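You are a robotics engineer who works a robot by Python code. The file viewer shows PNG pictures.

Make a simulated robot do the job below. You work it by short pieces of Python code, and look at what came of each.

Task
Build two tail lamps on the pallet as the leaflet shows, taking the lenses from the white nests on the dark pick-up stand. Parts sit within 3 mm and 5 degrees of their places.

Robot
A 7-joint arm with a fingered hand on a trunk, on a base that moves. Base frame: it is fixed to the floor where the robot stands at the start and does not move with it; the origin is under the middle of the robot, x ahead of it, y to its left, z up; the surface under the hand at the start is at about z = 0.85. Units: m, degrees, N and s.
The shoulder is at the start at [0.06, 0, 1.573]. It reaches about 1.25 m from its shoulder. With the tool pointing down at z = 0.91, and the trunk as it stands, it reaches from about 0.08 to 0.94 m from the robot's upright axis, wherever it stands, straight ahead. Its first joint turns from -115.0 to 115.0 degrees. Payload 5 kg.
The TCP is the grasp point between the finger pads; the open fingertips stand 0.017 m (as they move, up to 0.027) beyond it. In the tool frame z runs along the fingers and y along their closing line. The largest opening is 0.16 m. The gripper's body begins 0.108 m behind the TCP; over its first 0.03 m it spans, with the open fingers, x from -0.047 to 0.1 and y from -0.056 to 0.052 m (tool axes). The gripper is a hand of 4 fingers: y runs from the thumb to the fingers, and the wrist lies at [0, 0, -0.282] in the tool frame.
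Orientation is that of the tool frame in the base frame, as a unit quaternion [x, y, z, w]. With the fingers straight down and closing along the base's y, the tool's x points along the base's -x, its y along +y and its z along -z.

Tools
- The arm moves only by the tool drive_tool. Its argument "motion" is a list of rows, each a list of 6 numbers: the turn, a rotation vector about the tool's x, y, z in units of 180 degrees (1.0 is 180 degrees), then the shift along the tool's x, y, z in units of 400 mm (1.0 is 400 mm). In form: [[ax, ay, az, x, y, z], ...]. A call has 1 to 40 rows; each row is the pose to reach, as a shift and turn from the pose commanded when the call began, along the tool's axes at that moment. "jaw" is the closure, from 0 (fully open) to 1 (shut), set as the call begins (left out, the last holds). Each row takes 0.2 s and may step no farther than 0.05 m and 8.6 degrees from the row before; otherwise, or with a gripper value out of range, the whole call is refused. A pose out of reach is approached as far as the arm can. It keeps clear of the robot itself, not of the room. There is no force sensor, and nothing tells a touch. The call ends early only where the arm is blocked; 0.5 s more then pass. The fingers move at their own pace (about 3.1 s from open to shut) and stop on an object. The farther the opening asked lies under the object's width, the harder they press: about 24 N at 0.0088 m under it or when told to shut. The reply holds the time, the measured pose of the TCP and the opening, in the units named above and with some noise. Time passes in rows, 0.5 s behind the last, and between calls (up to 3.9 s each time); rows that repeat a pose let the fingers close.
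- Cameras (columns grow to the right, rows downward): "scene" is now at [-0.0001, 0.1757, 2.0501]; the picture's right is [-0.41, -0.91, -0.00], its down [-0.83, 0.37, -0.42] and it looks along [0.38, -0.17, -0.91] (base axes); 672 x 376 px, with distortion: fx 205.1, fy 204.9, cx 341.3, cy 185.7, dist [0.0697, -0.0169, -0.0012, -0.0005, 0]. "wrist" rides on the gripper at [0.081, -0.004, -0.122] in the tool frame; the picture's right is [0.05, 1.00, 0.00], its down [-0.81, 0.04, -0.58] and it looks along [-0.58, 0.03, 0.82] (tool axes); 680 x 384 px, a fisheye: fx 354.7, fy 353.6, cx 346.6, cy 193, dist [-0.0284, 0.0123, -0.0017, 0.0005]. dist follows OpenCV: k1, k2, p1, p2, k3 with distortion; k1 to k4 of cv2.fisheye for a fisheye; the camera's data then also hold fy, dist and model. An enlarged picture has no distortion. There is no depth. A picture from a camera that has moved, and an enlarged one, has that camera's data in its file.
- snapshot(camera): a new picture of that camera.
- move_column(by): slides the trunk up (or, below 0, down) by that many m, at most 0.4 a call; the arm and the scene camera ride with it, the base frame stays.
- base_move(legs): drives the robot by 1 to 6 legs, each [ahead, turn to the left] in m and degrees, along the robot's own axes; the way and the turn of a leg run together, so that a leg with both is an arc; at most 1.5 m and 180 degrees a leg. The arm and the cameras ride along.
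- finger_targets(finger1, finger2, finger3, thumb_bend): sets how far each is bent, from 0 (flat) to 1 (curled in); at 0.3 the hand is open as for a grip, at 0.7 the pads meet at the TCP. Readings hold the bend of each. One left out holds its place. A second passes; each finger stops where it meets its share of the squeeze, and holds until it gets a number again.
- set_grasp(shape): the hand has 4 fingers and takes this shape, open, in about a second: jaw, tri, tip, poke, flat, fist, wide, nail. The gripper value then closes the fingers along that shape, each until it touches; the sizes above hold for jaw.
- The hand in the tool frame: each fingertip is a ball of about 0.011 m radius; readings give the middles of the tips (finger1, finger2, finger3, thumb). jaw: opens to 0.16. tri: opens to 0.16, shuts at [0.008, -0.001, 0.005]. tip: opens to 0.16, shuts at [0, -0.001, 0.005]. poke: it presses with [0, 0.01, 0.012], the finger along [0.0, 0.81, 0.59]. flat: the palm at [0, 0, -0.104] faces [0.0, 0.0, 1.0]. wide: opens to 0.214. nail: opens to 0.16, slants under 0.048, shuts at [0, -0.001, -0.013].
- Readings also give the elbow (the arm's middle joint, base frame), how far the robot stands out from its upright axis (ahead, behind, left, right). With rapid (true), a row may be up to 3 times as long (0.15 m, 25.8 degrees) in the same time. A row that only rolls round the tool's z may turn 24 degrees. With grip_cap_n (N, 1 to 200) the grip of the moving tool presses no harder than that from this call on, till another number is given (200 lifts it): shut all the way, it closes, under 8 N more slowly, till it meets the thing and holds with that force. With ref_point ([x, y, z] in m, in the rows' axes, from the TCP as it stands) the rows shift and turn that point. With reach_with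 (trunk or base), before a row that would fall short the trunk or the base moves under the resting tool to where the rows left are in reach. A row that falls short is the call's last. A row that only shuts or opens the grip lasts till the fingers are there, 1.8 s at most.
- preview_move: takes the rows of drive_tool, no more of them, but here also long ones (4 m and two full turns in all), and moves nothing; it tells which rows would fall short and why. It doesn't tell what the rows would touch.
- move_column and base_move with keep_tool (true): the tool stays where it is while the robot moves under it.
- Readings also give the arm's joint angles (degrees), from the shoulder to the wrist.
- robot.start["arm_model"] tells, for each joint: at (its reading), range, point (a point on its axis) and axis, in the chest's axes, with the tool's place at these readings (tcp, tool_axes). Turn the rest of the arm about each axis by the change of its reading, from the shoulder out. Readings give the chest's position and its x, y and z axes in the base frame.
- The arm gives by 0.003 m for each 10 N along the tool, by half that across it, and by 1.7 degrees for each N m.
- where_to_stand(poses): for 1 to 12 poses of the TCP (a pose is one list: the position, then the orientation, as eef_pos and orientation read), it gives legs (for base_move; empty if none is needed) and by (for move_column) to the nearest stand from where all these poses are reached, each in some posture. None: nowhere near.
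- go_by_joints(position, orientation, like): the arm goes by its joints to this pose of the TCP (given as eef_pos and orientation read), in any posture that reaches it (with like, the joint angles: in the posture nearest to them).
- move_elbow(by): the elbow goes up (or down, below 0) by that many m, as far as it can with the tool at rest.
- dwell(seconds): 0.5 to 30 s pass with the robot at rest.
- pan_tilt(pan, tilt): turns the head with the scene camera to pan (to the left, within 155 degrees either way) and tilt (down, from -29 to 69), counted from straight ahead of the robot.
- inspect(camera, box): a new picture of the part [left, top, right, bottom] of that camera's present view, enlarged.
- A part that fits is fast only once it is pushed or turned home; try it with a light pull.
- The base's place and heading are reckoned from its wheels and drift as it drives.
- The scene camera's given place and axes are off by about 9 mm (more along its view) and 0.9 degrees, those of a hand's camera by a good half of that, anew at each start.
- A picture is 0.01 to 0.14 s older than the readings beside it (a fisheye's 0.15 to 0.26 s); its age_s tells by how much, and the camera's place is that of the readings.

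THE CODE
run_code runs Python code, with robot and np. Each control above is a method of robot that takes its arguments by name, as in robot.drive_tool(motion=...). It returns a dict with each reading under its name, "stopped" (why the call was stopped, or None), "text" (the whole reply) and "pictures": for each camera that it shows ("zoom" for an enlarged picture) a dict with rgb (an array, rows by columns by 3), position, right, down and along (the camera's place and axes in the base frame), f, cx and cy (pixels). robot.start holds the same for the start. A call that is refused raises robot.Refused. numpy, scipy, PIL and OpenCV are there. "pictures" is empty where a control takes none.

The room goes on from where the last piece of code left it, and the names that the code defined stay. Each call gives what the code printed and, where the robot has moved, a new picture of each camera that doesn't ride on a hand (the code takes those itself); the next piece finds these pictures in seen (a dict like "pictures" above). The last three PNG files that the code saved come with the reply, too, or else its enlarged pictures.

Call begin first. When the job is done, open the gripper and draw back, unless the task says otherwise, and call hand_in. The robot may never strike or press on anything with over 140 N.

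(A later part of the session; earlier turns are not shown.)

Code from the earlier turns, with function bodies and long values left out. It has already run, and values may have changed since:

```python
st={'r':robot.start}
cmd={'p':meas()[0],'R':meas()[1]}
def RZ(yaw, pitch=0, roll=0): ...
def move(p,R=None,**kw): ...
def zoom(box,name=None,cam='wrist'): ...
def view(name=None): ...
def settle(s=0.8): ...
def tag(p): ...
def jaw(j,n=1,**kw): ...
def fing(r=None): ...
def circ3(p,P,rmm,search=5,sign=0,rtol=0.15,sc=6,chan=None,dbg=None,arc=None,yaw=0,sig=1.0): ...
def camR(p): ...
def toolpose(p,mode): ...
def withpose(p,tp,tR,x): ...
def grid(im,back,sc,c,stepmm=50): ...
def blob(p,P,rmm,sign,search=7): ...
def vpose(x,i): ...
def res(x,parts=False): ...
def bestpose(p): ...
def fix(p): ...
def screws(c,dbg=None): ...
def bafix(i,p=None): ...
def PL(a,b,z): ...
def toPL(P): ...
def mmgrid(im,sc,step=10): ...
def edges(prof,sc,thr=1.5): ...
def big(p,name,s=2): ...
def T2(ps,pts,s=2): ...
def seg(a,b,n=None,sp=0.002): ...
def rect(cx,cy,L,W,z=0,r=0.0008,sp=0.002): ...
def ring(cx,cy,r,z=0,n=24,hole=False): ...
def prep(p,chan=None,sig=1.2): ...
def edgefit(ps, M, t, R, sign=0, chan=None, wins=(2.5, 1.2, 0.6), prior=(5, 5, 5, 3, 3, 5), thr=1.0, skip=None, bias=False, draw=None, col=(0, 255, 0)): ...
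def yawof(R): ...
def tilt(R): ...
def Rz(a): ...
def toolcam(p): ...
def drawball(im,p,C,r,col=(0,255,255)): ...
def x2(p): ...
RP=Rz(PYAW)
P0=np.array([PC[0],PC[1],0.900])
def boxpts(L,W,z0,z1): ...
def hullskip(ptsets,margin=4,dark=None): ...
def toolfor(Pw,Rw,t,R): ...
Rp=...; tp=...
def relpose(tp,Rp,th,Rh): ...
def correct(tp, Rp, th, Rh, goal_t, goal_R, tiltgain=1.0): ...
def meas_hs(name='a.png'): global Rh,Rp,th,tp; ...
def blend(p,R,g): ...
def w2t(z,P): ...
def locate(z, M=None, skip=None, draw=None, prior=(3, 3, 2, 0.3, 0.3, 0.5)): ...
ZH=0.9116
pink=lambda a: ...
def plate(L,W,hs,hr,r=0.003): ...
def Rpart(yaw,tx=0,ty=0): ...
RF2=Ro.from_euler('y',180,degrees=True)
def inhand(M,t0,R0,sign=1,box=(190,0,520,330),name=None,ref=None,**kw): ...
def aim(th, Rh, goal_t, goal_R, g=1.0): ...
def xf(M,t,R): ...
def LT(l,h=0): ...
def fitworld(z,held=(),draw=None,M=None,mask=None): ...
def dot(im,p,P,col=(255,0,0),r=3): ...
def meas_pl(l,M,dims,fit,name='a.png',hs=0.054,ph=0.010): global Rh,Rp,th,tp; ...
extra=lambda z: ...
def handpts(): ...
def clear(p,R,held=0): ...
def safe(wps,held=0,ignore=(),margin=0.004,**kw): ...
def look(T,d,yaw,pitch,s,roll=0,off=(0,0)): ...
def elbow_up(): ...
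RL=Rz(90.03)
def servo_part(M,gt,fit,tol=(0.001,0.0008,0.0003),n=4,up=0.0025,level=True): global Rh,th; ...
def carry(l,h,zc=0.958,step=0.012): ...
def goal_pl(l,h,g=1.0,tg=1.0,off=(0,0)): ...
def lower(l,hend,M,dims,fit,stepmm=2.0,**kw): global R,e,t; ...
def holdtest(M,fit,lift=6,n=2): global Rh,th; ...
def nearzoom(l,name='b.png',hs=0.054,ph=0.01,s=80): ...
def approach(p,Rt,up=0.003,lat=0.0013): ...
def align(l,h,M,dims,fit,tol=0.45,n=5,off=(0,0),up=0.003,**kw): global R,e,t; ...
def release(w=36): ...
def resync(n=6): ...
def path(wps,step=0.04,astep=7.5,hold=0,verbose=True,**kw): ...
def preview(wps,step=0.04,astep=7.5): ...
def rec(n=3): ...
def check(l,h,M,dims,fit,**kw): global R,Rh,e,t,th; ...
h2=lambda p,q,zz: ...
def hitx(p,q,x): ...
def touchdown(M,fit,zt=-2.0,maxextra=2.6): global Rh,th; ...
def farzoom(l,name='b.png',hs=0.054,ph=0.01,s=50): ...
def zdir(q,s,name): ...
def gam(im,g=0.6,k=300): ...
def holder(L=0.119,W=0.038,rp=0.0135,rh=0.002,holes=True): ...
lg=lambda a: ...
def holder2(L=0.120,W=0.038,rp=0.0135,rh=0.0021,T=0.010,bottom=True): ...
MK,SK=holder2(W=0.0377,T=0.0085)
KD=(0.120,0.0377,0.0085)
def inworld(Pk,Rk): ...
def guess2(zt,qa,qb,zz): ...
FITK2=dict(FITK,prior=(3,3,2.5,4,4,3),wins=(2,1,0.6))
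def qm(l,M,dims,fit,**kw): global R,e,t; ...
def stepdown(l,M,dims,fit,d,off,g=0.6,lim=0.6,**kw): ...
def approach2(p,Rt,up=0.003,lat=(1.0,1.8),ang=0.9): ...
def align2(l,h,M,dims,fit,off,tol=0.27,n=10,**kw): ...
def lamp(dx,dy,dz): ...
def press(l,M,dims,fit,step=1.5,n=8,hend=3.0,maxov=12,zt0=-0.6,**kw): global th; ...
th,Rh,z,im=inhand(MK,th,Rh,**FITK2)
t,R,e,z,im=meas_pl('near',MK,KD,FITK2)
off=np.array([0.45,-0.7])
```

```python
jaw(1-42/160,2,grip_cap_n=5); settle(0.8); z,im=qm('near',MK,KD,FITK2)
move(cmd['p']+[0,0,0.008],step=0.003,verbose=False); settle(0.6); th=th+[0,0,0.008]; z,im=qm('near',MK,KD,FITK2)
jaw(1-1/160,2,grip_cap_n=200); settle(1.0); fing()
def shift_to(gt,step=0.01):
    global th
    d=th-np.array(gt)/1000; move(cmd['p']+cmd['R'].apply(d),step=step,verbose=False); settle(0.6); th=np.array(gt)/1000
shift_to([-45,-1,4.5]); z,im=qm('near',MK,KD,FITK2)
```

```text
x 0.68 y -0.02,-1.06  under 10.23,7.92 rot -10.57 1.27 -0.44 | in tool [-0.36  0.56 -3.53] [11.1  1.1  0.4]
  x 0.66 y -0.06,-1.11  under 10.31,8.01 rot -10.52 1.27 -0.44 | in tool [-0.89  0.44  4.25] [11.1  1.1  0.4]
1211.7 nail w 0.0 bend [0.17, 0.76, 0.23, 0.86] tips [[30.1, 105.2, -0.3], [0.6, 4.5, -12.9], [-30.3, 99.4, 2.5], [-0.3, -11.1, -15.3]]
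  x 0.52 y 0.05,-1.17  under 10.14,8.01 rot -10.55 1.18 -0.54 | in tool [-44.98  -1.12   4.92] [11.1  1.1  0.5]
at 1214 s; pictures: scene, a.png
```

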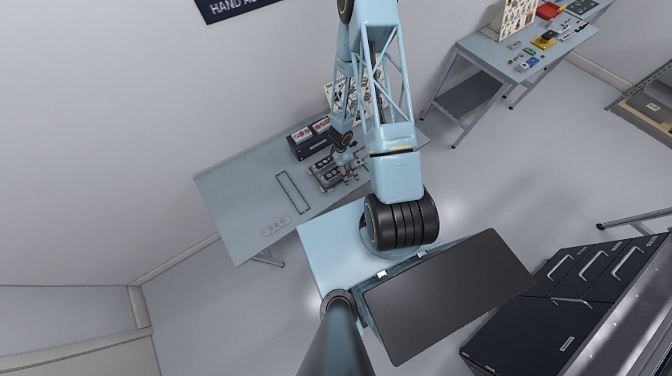

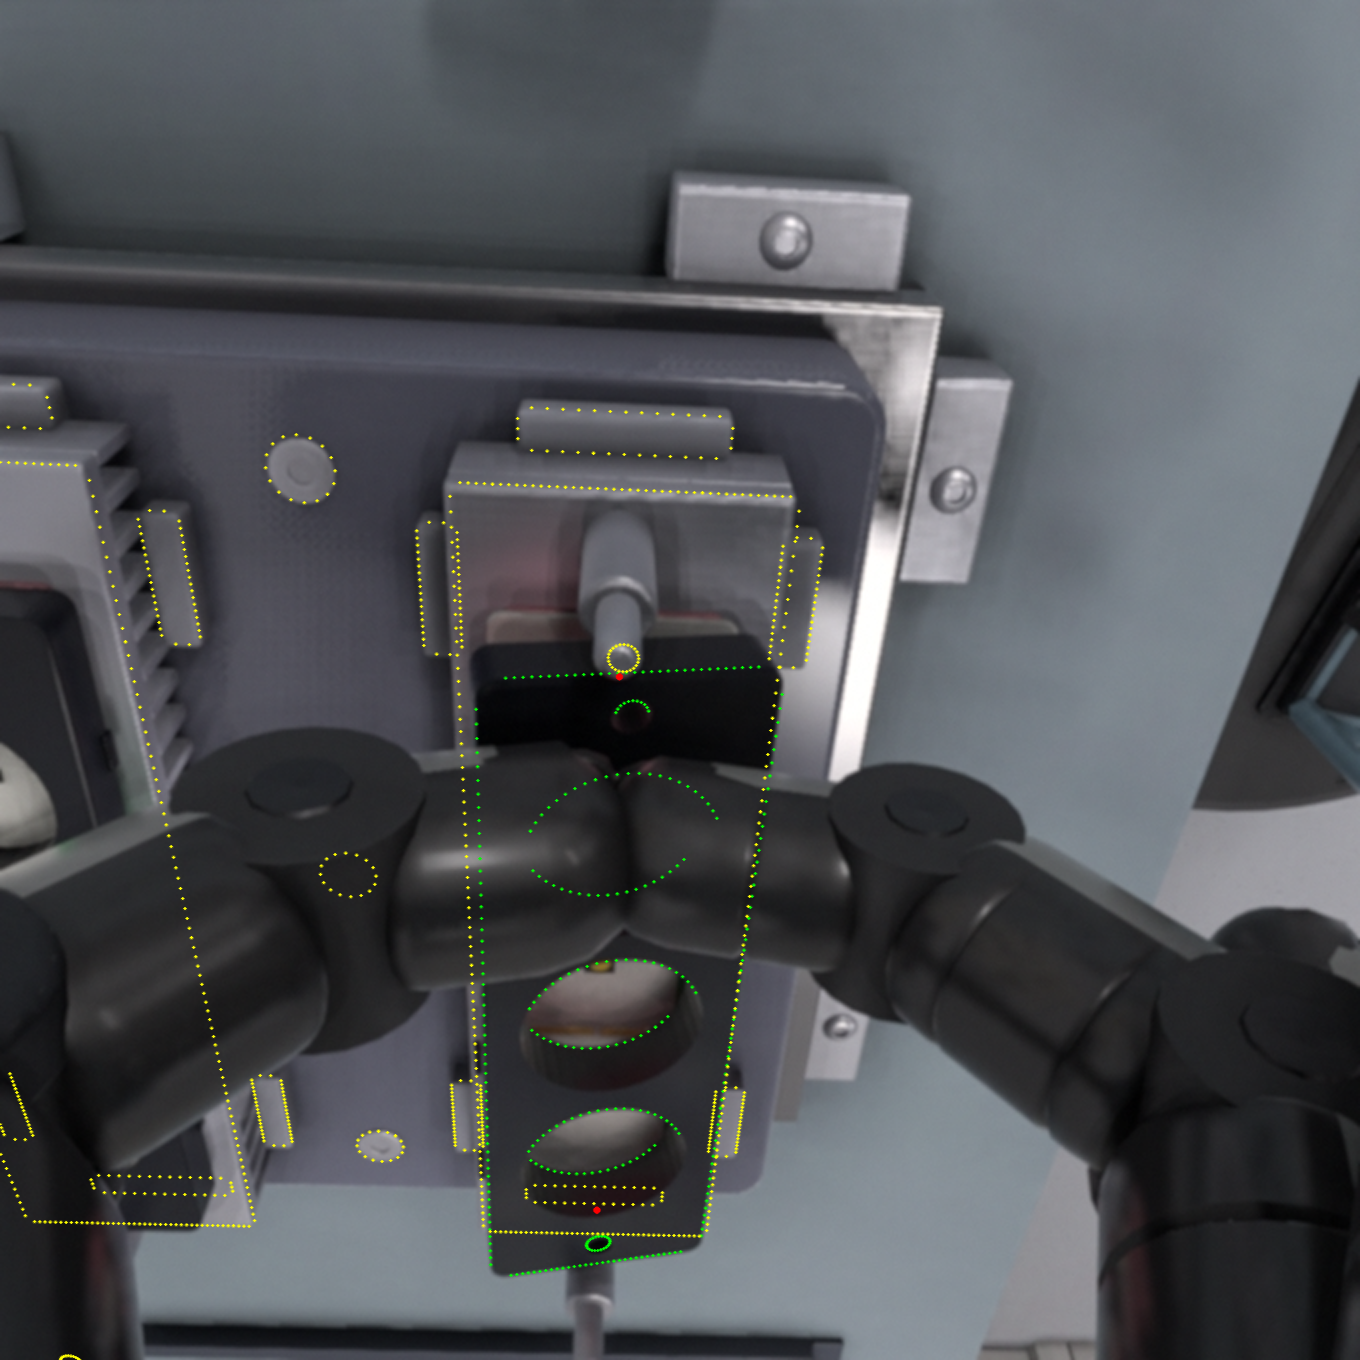

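```python
FITK4=dict(FITK2,prior=(3,3,2.5,8,4,3))
def pstep(l,d,M=None,dims=None,fit=None,lat=(0,0),zt0=-2.0,**kw):
    global th
    M=MK if M is None else M
    move(cmd['p']+lamp(lat[0],lat[1],-d),verbose=False); settle(0.5)
    th=th-[0,0,min(d/1000,max(0,th[2]-zt0/1000))]+np.array([lat[0],-lat[1],0])/1000
    z,im=qm(l,M,dims or KD,fit or FITK4,**kw)
    toolh=(RL.inv().apply(Rp.inv().apply(-tp)-LT(l)))[2]*1000
    print('     cmd-vs-seen z %.1f'%((cmd['p'][2]-ZH)*1000-toolh),(np.array(st['r']['fingertips'])[[1,3],1:]*1000).round(1).tolist())
    return z,im
for d in (3,1.5,1.5,1.3,1.3):
    z,im=pstep('near',d)
nearzoom('near')
```

```text
x 0.75 y -0.20,-1.11  under 9.89,7.91 rot -10.06 1.09 -0.39 | in tool [-45.09  -1.08   1.97] [10.7  1.   0.4]
     cmd-vs-seen z 1.2 [[4.5, -12.9], [-11.1, -15.3]]
  x 1.37 y -0.27,-1.02  under 9.05,7.47 rot 0.25 0.84 -0.40 | in tool [-46.49  -3.11   0.4 ] [0.4 0.8 0.4]
     cmd-vs-seen z 1.8 [[4.8, -13.3], [-11.1, -15.3]]
  x 1.39 y -0.26,-1.04  under 8.85,7.48 rot 0.08 0.73 -0.41 | in tool [-46.49  -3.03   0.13] [0.6 0.7 0.4]
     cmd-vs-seen z 0.6 [[6.6, -12.6], [-11.1, -15.3]]
  x 1.28 y -0.15,-0.99  under 7.66,7.46 rot 0.02 0.11 -0.45 | in tool [-46.14  -2.99  -0.66] [0.6 0.1 0.4]
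     cmd-vs-seen z 0.7 [[6.6, -12.6], [-11.1, -15.3]]
  x 1.12 y -0.13,-0.94  under 6.93,7.45 rot -0.08 -0.28 -0.43 | in tool [-46.1   -3.05  -1.16] [ 0.6 -0.4  0.4]
     cmd-vs-seen z 0.2 [[6.6, -12.6], [-11.1, -15.3]]
at 1219 s; pictures: scene, a.png, b.png
```

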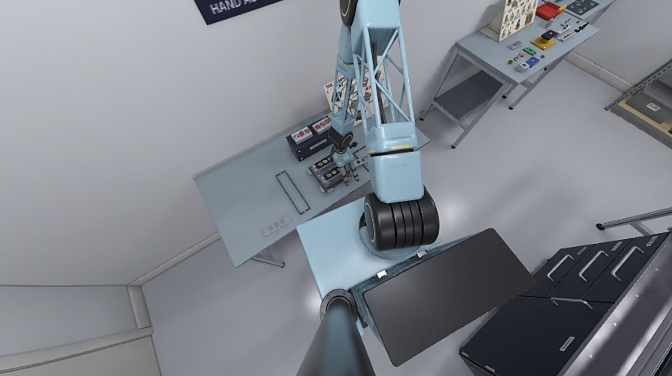

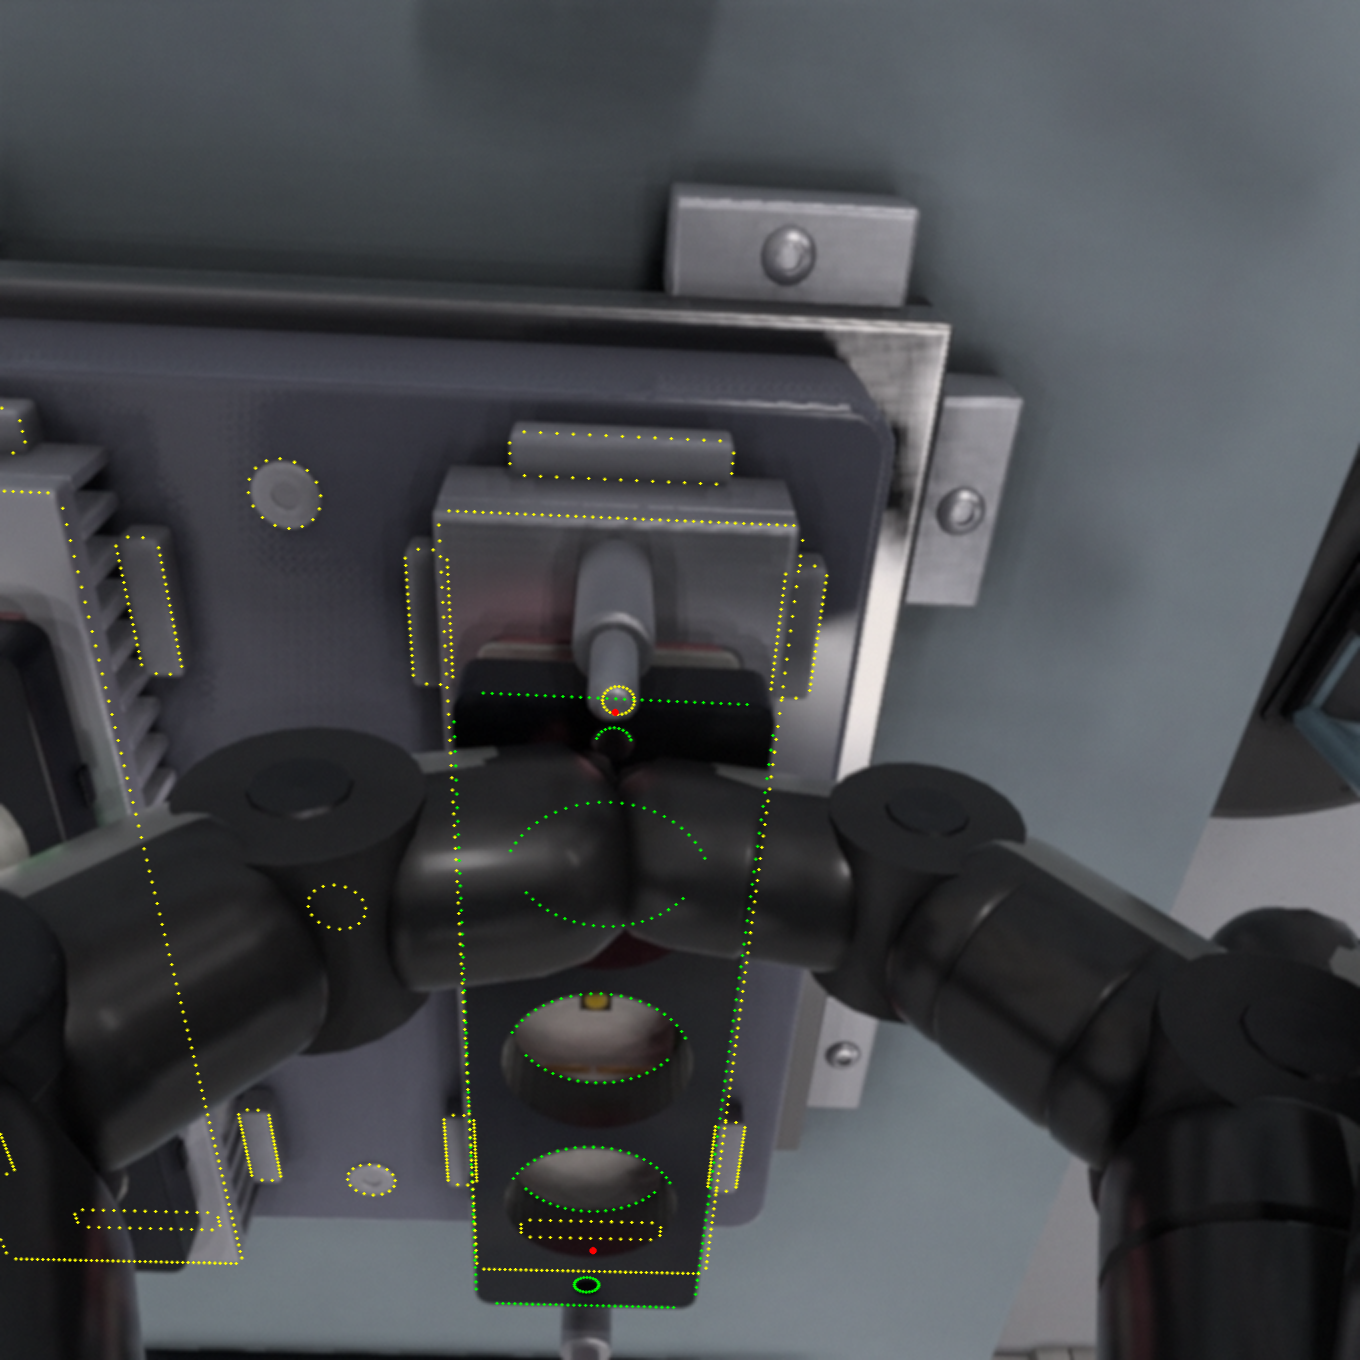

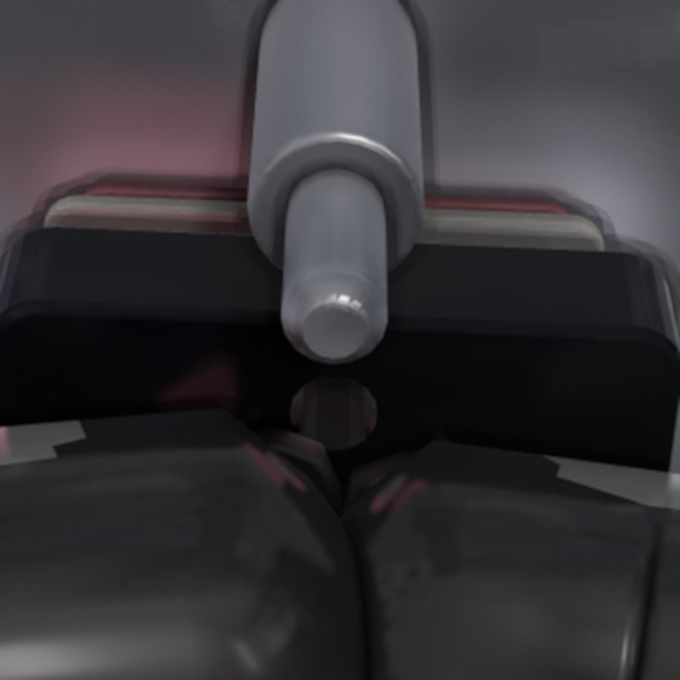

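```python
def press_at(l,xl,target,end,maxf=5.5,n=8):
    global th
    move(cmd['p']+[0,0,0.0065],step=0.004,verbose=False); settle(0.5); th=th+[0,0,0.0055]; qm(l,MK,KD,FITK4)
    shift_to([xl,-3,2.5]); qm(l,MK,KD,FITK4)
    toolh=(RL.inv().apply(Rp.inv().apply(-tp)-LT(l)))[2]*1000; base=(cmd['p'][2]-ZH)*1000-toolh
    for k in range(n):
        z,im=pstep(l,2.5 if k==0 else 1.5,zt0=-1.0)
        toolh=(RL.inv().apply(Rp.inv().apply(-tp)-LT(l)))[2]*1000; ov=base-((cmd['p'][2]-ZH)*1000-toolh)
        if ov>maxf or e[end,2]<target or abs(e[0,2]-e[1,2])>2.6: break
    print('ov',round(ov,1)); return z,im
z,im=press_at('near',16,4.6,1)
```

```text
x 1.08 y -0.24,-1.00  under 6.94,7.45 rot -0.07 -0.27 -0.40 | in tool [-45.44  -2.84   3.99] [ 0.7 -0.4  0.4]
  x 0.00 y -0.17,-0.14  under 7.66,7.95 rot 0.36 -0.15 0.02 | in tool [16.56 -3.87  1.67] [ 0.3 -0.2  0.4]
  x -0.06 y -0.16,-0.07  under 7.88,8.08 rot 0.30 -0.11 0.04 | in tool [16.48 -3.62 -0.47] [ 0.4 -0.2  0.4]
     cmd-vs-seen z 1.3 [[6.6, -12.6], [-11.1, -15.3]]
  x -0.14 y -0.17,0.05  under 7.97,8.36 rot 0.30 -0.20 0.12 | in tool [16.48 -3.59 -1.24] [ 0.4 -0.2  0.3]
     cmd-vs-seen z 0.4 [[6.6, -12.6], [-11.1, -15.3]]
  x -0.02 y -0.16,0.09  under 8.01,8.36 rot 0.23 -0.18 0.13 | in tool [16.47 -3.55 -1.43] [ 0.5 -0.2  0.3]
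     cmd-vs-seen z -0.9 [[6.6, -12.6], [-11.1, -15.3]]
  x -0.10 y -0.15,0.09  under 8.03,7.84 rot 0.02 0.10 0.13 | in tool [16.45 -3.46 -1.99] [0.6 0.1 0.4]
     cmd-vs-seen z -1.6 [[5.2, -13.4], [-11.1, -15.3]]
  x -0.23 y -0.20,-0.03  under 7.84,6.78 rot 0.06 0.56 0.09 | in tool [16.47 -3.43 -2.29] [0.6 0.5 0.3]
     cmd-vs-seen z -2.2 [[5.2, -13.4], [-11.5, -15.4]]
  x -0.35 y -0.17,0.14  under 7.85,4.26 rot 0.04 1.91 0.16 | in tool [16.45 -3.44 -2.69] [0.6 1.8 0.3]
     cmd-vs-seen z -2.0 [[5.2, -13.4], [-11.5, -15.4]]
ov 3.9
at 1229 s; pictures: scene, a.png
```

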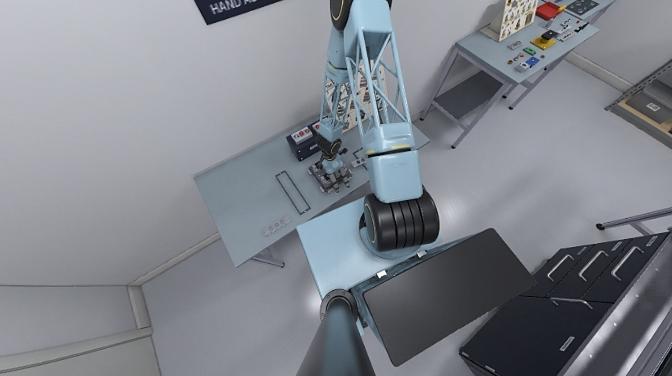

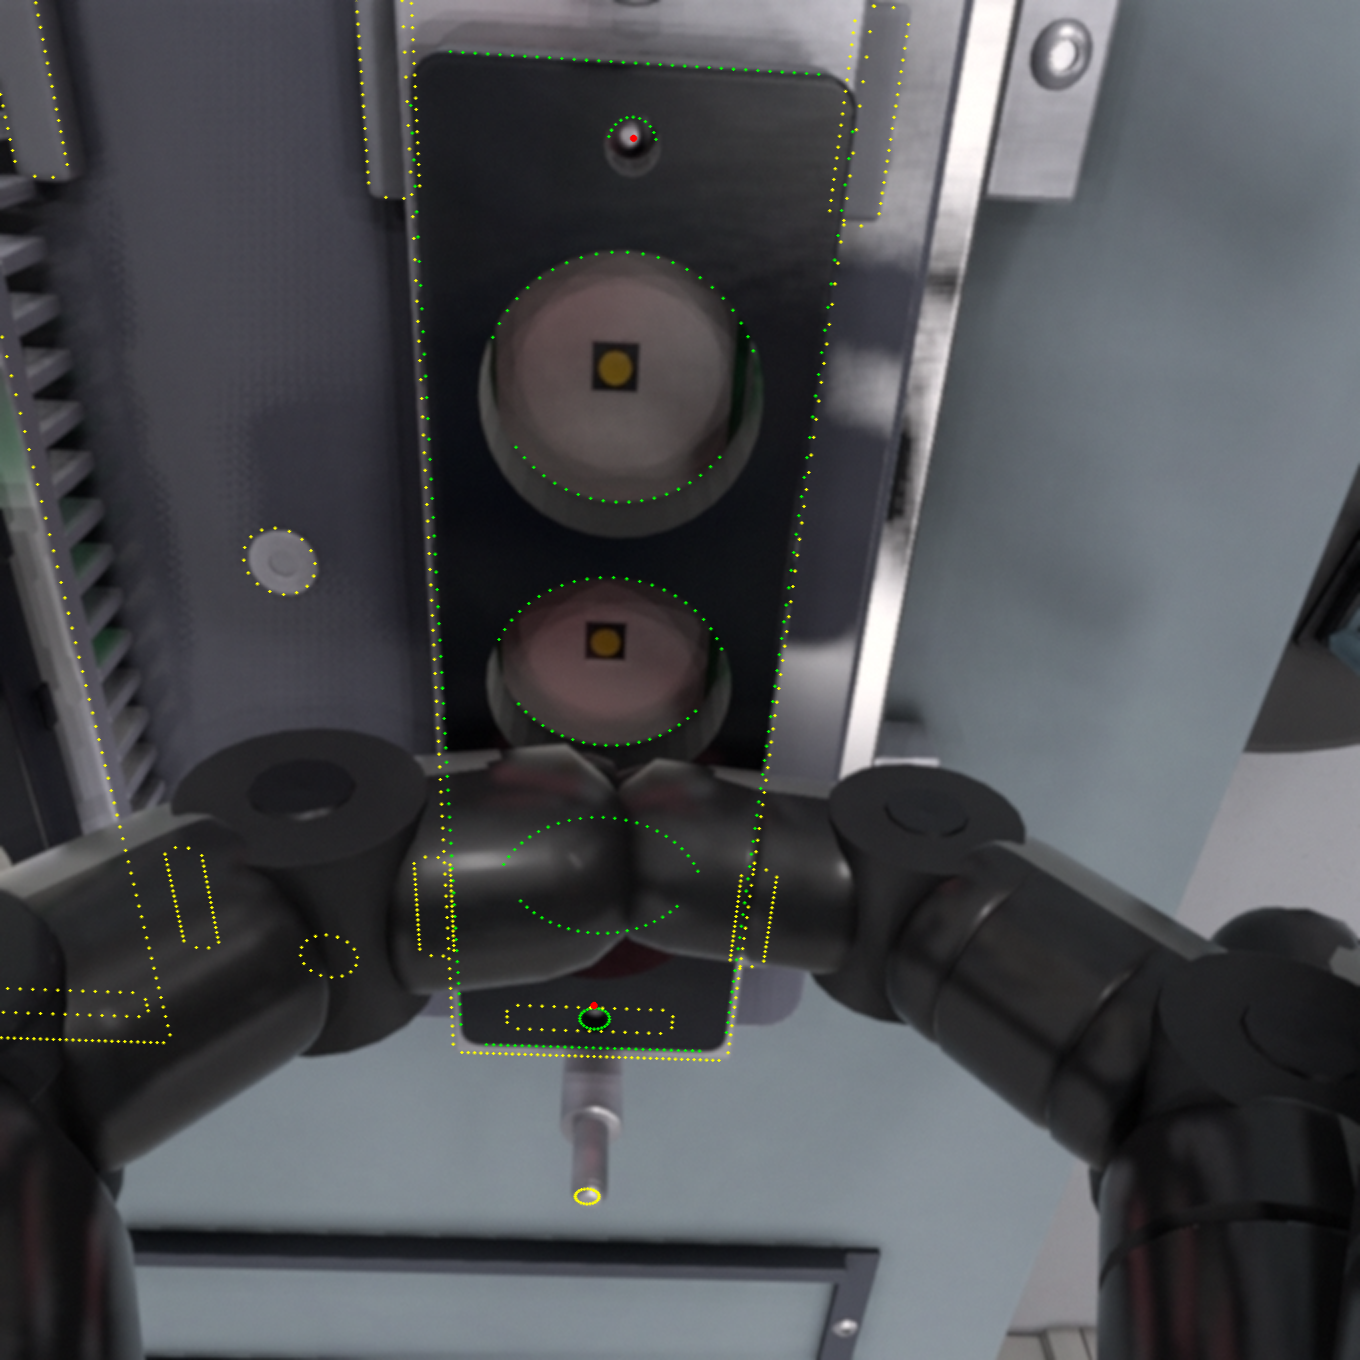

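```python
def press_at(l,xl,maxf=5.5,n=9):
    global th
    move(cmd['p']+[0,0,0.011],step=0.004,verbose=False); settle(0.5); th=th+[0,0,0.0075]; qm(l,MK,KD,FITK4)
    shift_to([xl,-3,max(th[2]*1000,4.5)]); qm(l,MK,KD,FITK4)
    toolh=(RL.inv().apply(Rp.inv().apply(-tp)-LT(l)))[2]*1000; base=(cmd['p'][2]-ZH)*1000-toolh
    for k in range(n):
        z,im=pstep(l,4 if k==0 else 1.8,zt0=-1.0)
        toolh=(RL.inv().apply(Rp.inv().apply(-tp)-LT(l)))[2]*1000; ov=base-((cmd['p'][2]-ZH)*1000-toolh)
        if ov>maxf: break
    print('ov',round(ov,1)); return z,im
z,im=press_at('near',-16,maxf=5.0)
```

```text
x -0.22 y -0.14,0.17  under 7.97,4.52 rot 0.15 1.83 0.16 | in tool [16.66 -3.45  6.11] [0.7 1.8 0.3]
  x 0.49 y -0.10,-0.81  under 6.29,3.60 rot -0.35 1.43 -0.37 | in tool [-16.59  -2.6    5.27] [0.9 1.6 0.3]
  x 0.45 y -0.20,-0.80  under 6.73,3.71 rot -0.22 1.60 -0.32 | in tool [-17.44  -2.98   2.07] [0.8 1.6 0.3]
     cmd-vs-seen z 1.1 [[5.2, -13.4], [-11.1, -15.4]]
  x 0.42 y -0.14,-0.80  under 6.87,3.72 rot -0.35 1.67 -0.35 | in tool [-16.58  -2.18  -0.46] [0.8 1.6 0.3]
     cmd-vs-seen z 1.7 [[5.2, -13.4], [-11.1, -15.4]]
  x 0.34 y -0.19,-0.81  under 7.08,3.76 rot -0.15 1.76 -0.33 | in tool [-16.99  -2.57  -1.2 ] [0.7 1.7 0.3]
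     cmd-vs-seen z 0.5 [[5.2, -13.4], [-11.2, -15.9]]
  x 0.34 y -0.26,-0.83  under 6.37,3.78 rot -0.07 1.38 -0.30 | in tool [-16.98  -2.55  -1.49] [0.6 1.4 0.3]
     cmd-vs-seen z -0.6 [[5.2, -13.4], [-11.2, -15.9]]
  x 0.33 y -0.52,-0.83  under 4.10,3.65 rot -0.01 0.23 -0.17 | in tool [-16.96  -2.5   -1.9 ] [0.5 0.2 0.2]
     cmd-vs-seen z -0.8 [[5.2, -13.4], [-11.2, -15.9]]
  x 2.28 y -4.96,-2.65  under -2.67,-0.73 rot 2.46 -1.00 1.25 | in tool [-19.54  -2.95   1.35] [-1.9 -1.1 -1.2]
     cmd-vs-seen z -0.3 [[4.7, -14.5], [-9.4, -18.1]]
  x 1.55 y -4.55,-2.59  under -0.72,-0.38 rot 1.57 -0.17 1.04 | in tool [-20.61  -3.14  -0.64] [-1.1 -0.3 -1.1]
     cmd-vs-seen z -1.3 [[4.6, -14.7], [-10.7, -18.3]]
  x 1.45 y -4.55,-2.32  under -0.45,-0.34 rot 3.34 -0.03 1.18 | in tool [-20.85  -3.32  -1.41] [-2.9 -0.2 -1.2]
     cmd-vs-seen z -2.5 [[4.6, -14.7], [-10.7, -18.3]]
  x 0.27 y 0.66,0.55  under 2.82,3.27 rot -0.39 -0.23 -0.06 | in tool [-15.79  -1.56  -6.58] [ 1.1 -0.3  0. ]
     cmd-vs-seen z -2.5 [[6.9, -16.3], [-11.4, -18.8]]
ov 4.7
at 1244 s; pictures: scene, a.png
```

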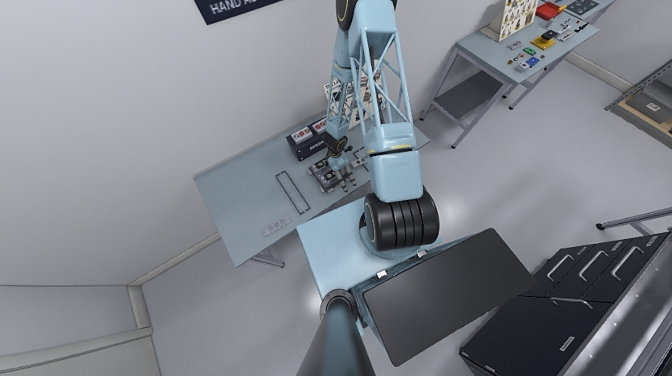

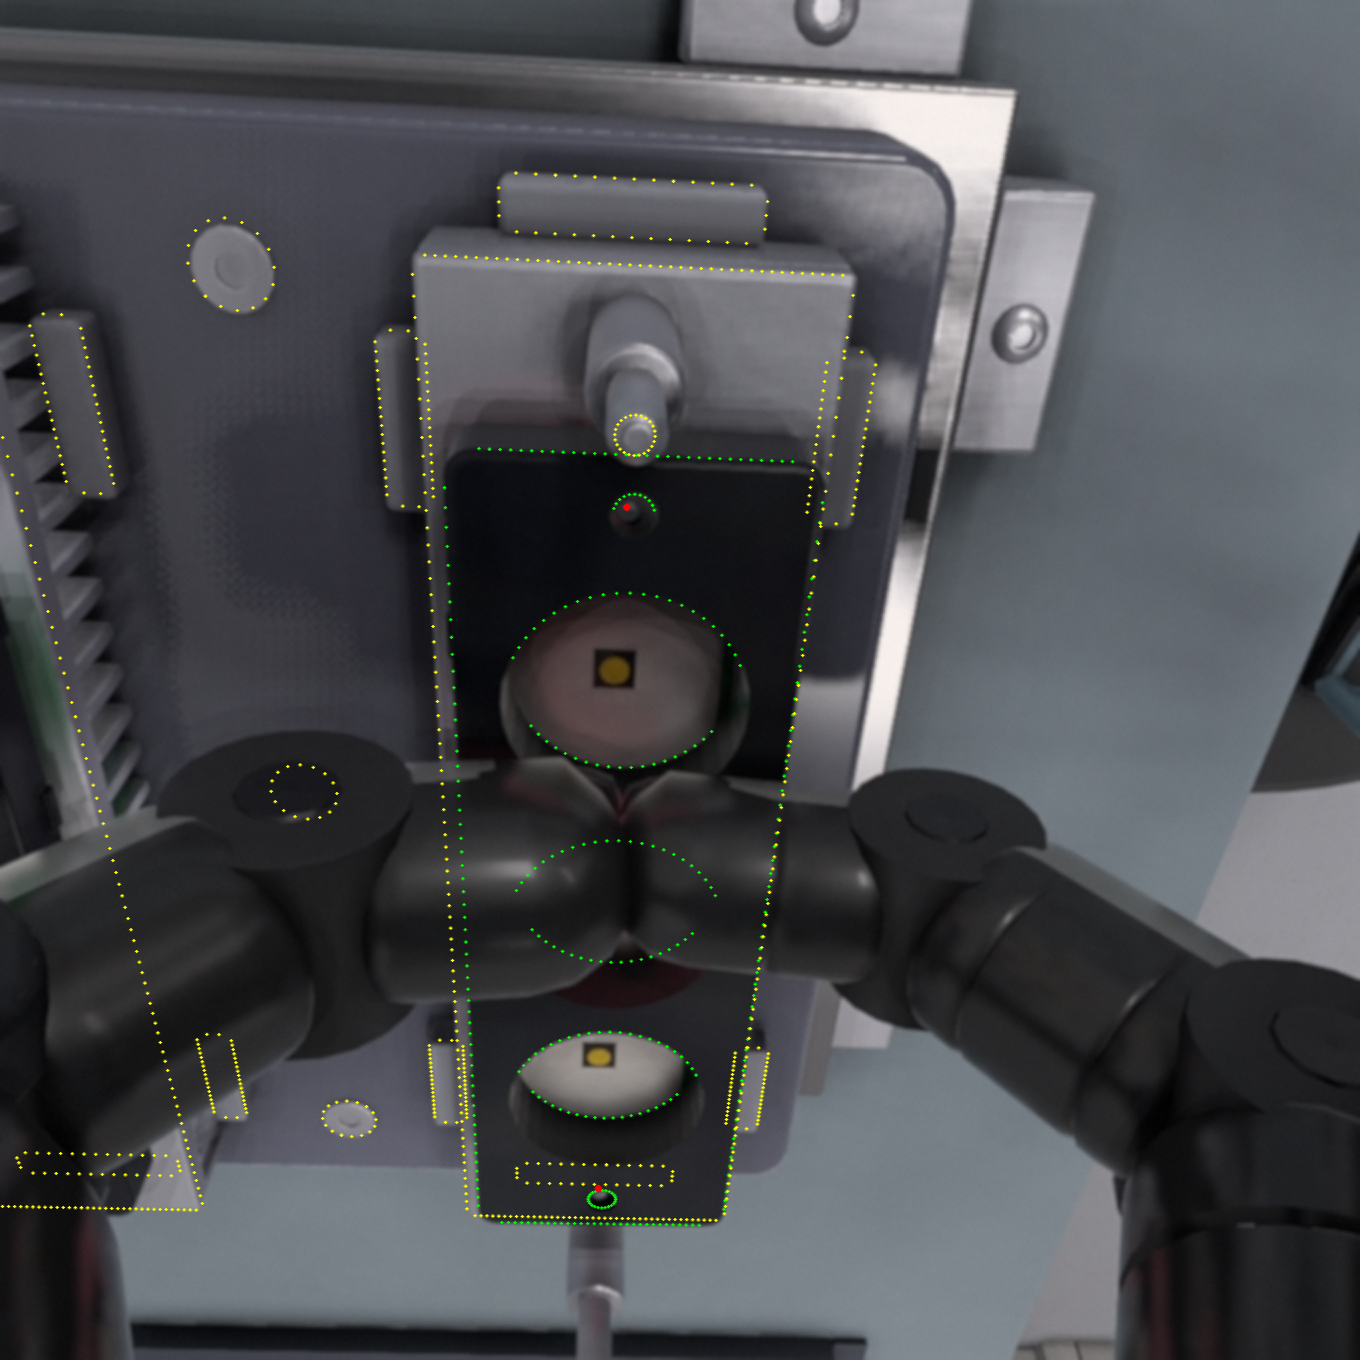

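```python
move(cmd['p']+[0,0,0.016],step=0.003,verbose=False); settle(0.6); fing()
jaw(1-44/160,2); settle(1.0); p,Rt=toolfor(RP.apply(LT('near',12))+P0,RP*RL,np.array([0,-0.001,0.019]),RF2); move(p,Rt,step=0.008,verbose=False); settle(0.8)
z,im=check('near',12,MK,KD,dict(FITK2,wins=(3,2,1,0.6))); nearzoom('near',s=60); fing()
```

```text
1247.1 nail w 0.0 bend [0.24, 0.76, 0.24, 0.86] tips [[30.3, 98.2, 2.6], [0.8, 6.4, -11.5], [-30.0, 98.3, 2.3], [-0.4, -10.1, -14.5]]
in tool mm [ 3.38  0.45 17.69] rot [-0.19 -0.12 -0.42] {'n': 313, 'inl': 269, 'med': 0.062, 'bias': np.float64(-0.0)}
 lamp frame: centre [ 0.3   0.55 11.64] rot [ 0.08 -0.16 -0.06] holes (underside) vs pins [[0.32, 0.61, 3.0], [0.32, 0.51, 3.29]] {'n': 355, 'inl': 262, 'med': 0.106, 'bias': np.float64(0.0)}
1252.1 nail w 0.0421 bend [0.02, 0.63, 0.02, 0.5] tips [[30.1, 124.9, -14.9], [0.0, 32.1, -11.1], [-29.8, 124.6, -15.0], [0.3, -34.9, -12.7]]
at 1252 s; pictures: scene, a.png, b.png
```

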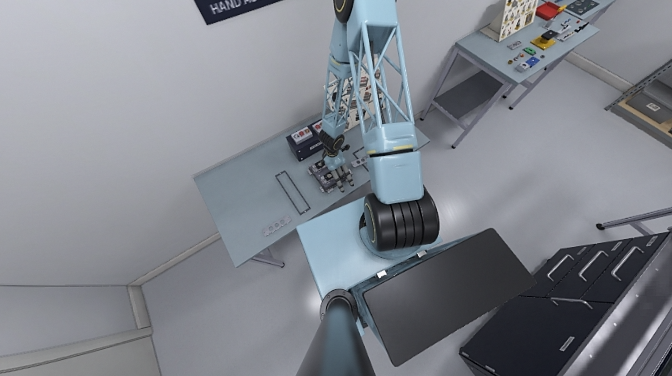

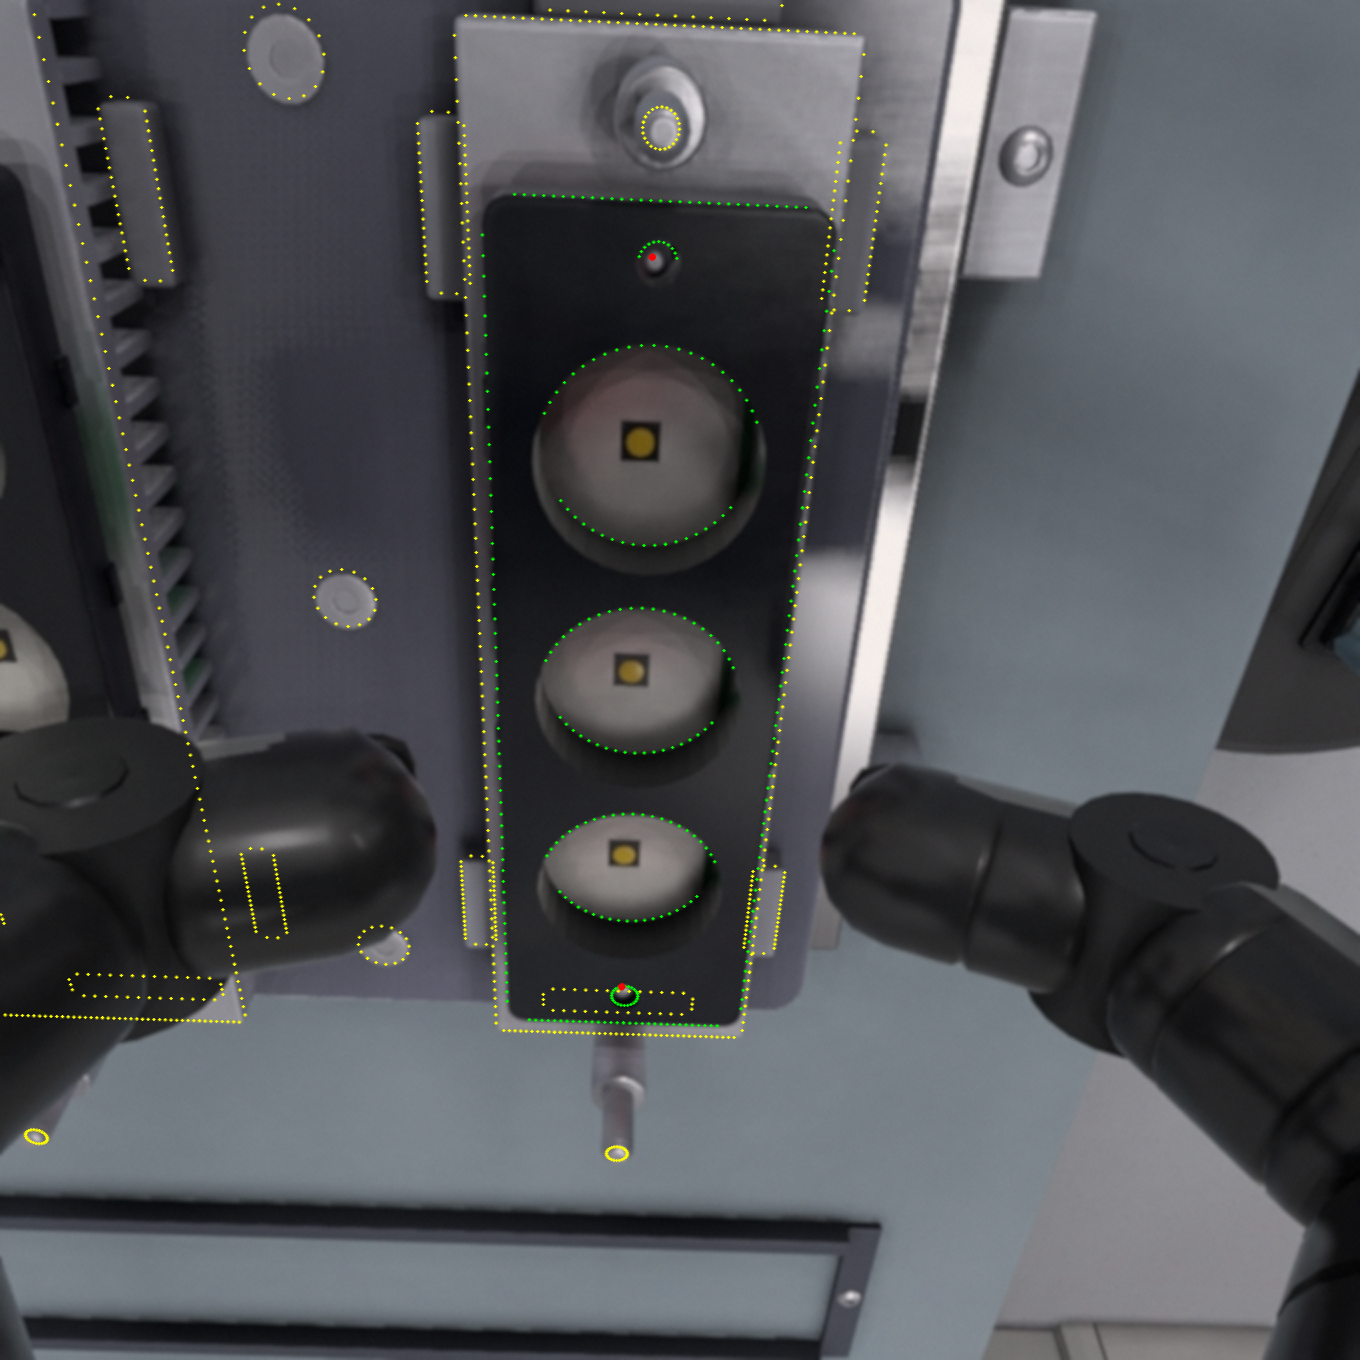

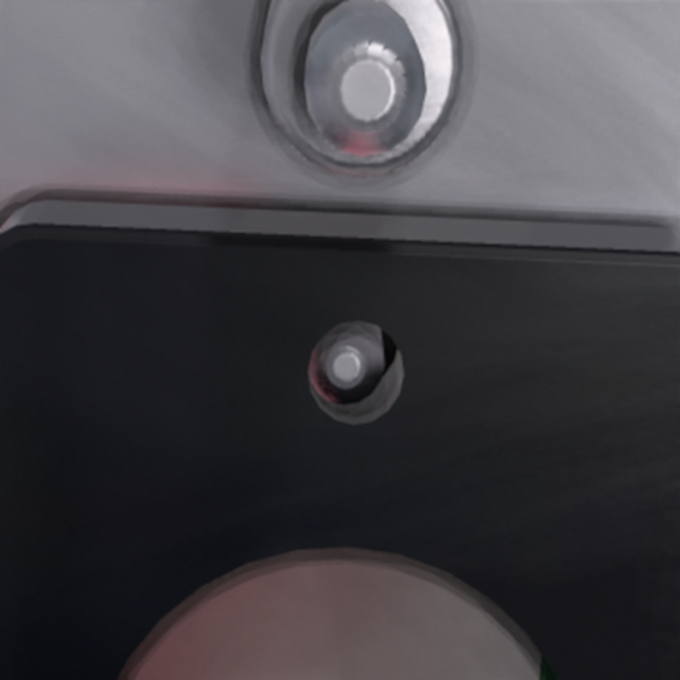

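```python
move(cmd['p']+[0,0,0.04],step=0.015,verbose=False)
jaw(1-36/160,1)
safe([([0.56,0.0,1.05],RZ(100.5)),([0.762,0.065,1.04],RZ(100.5))]); settle(0.8); print(st['r']['joint angles'])
wA=fix(view()); zA=fix(tag(zoom((240,0,460,220)))); big(wA,'a.png'); big(zA,'b.png')
safe([([0.783,-0.069,1.04],RZ(100.5))]); settle(0.8)
wB=fix(view()); zB=fix(tag(zoom((240,0,460,220)))); big(zB,'c.png')
```

```text
[-29.2, 61.7, -34.0, 94.5, -130.1, -40.1, -41.3]
at 1260 s; pictures: scene, a.png, b.png, c.png
```

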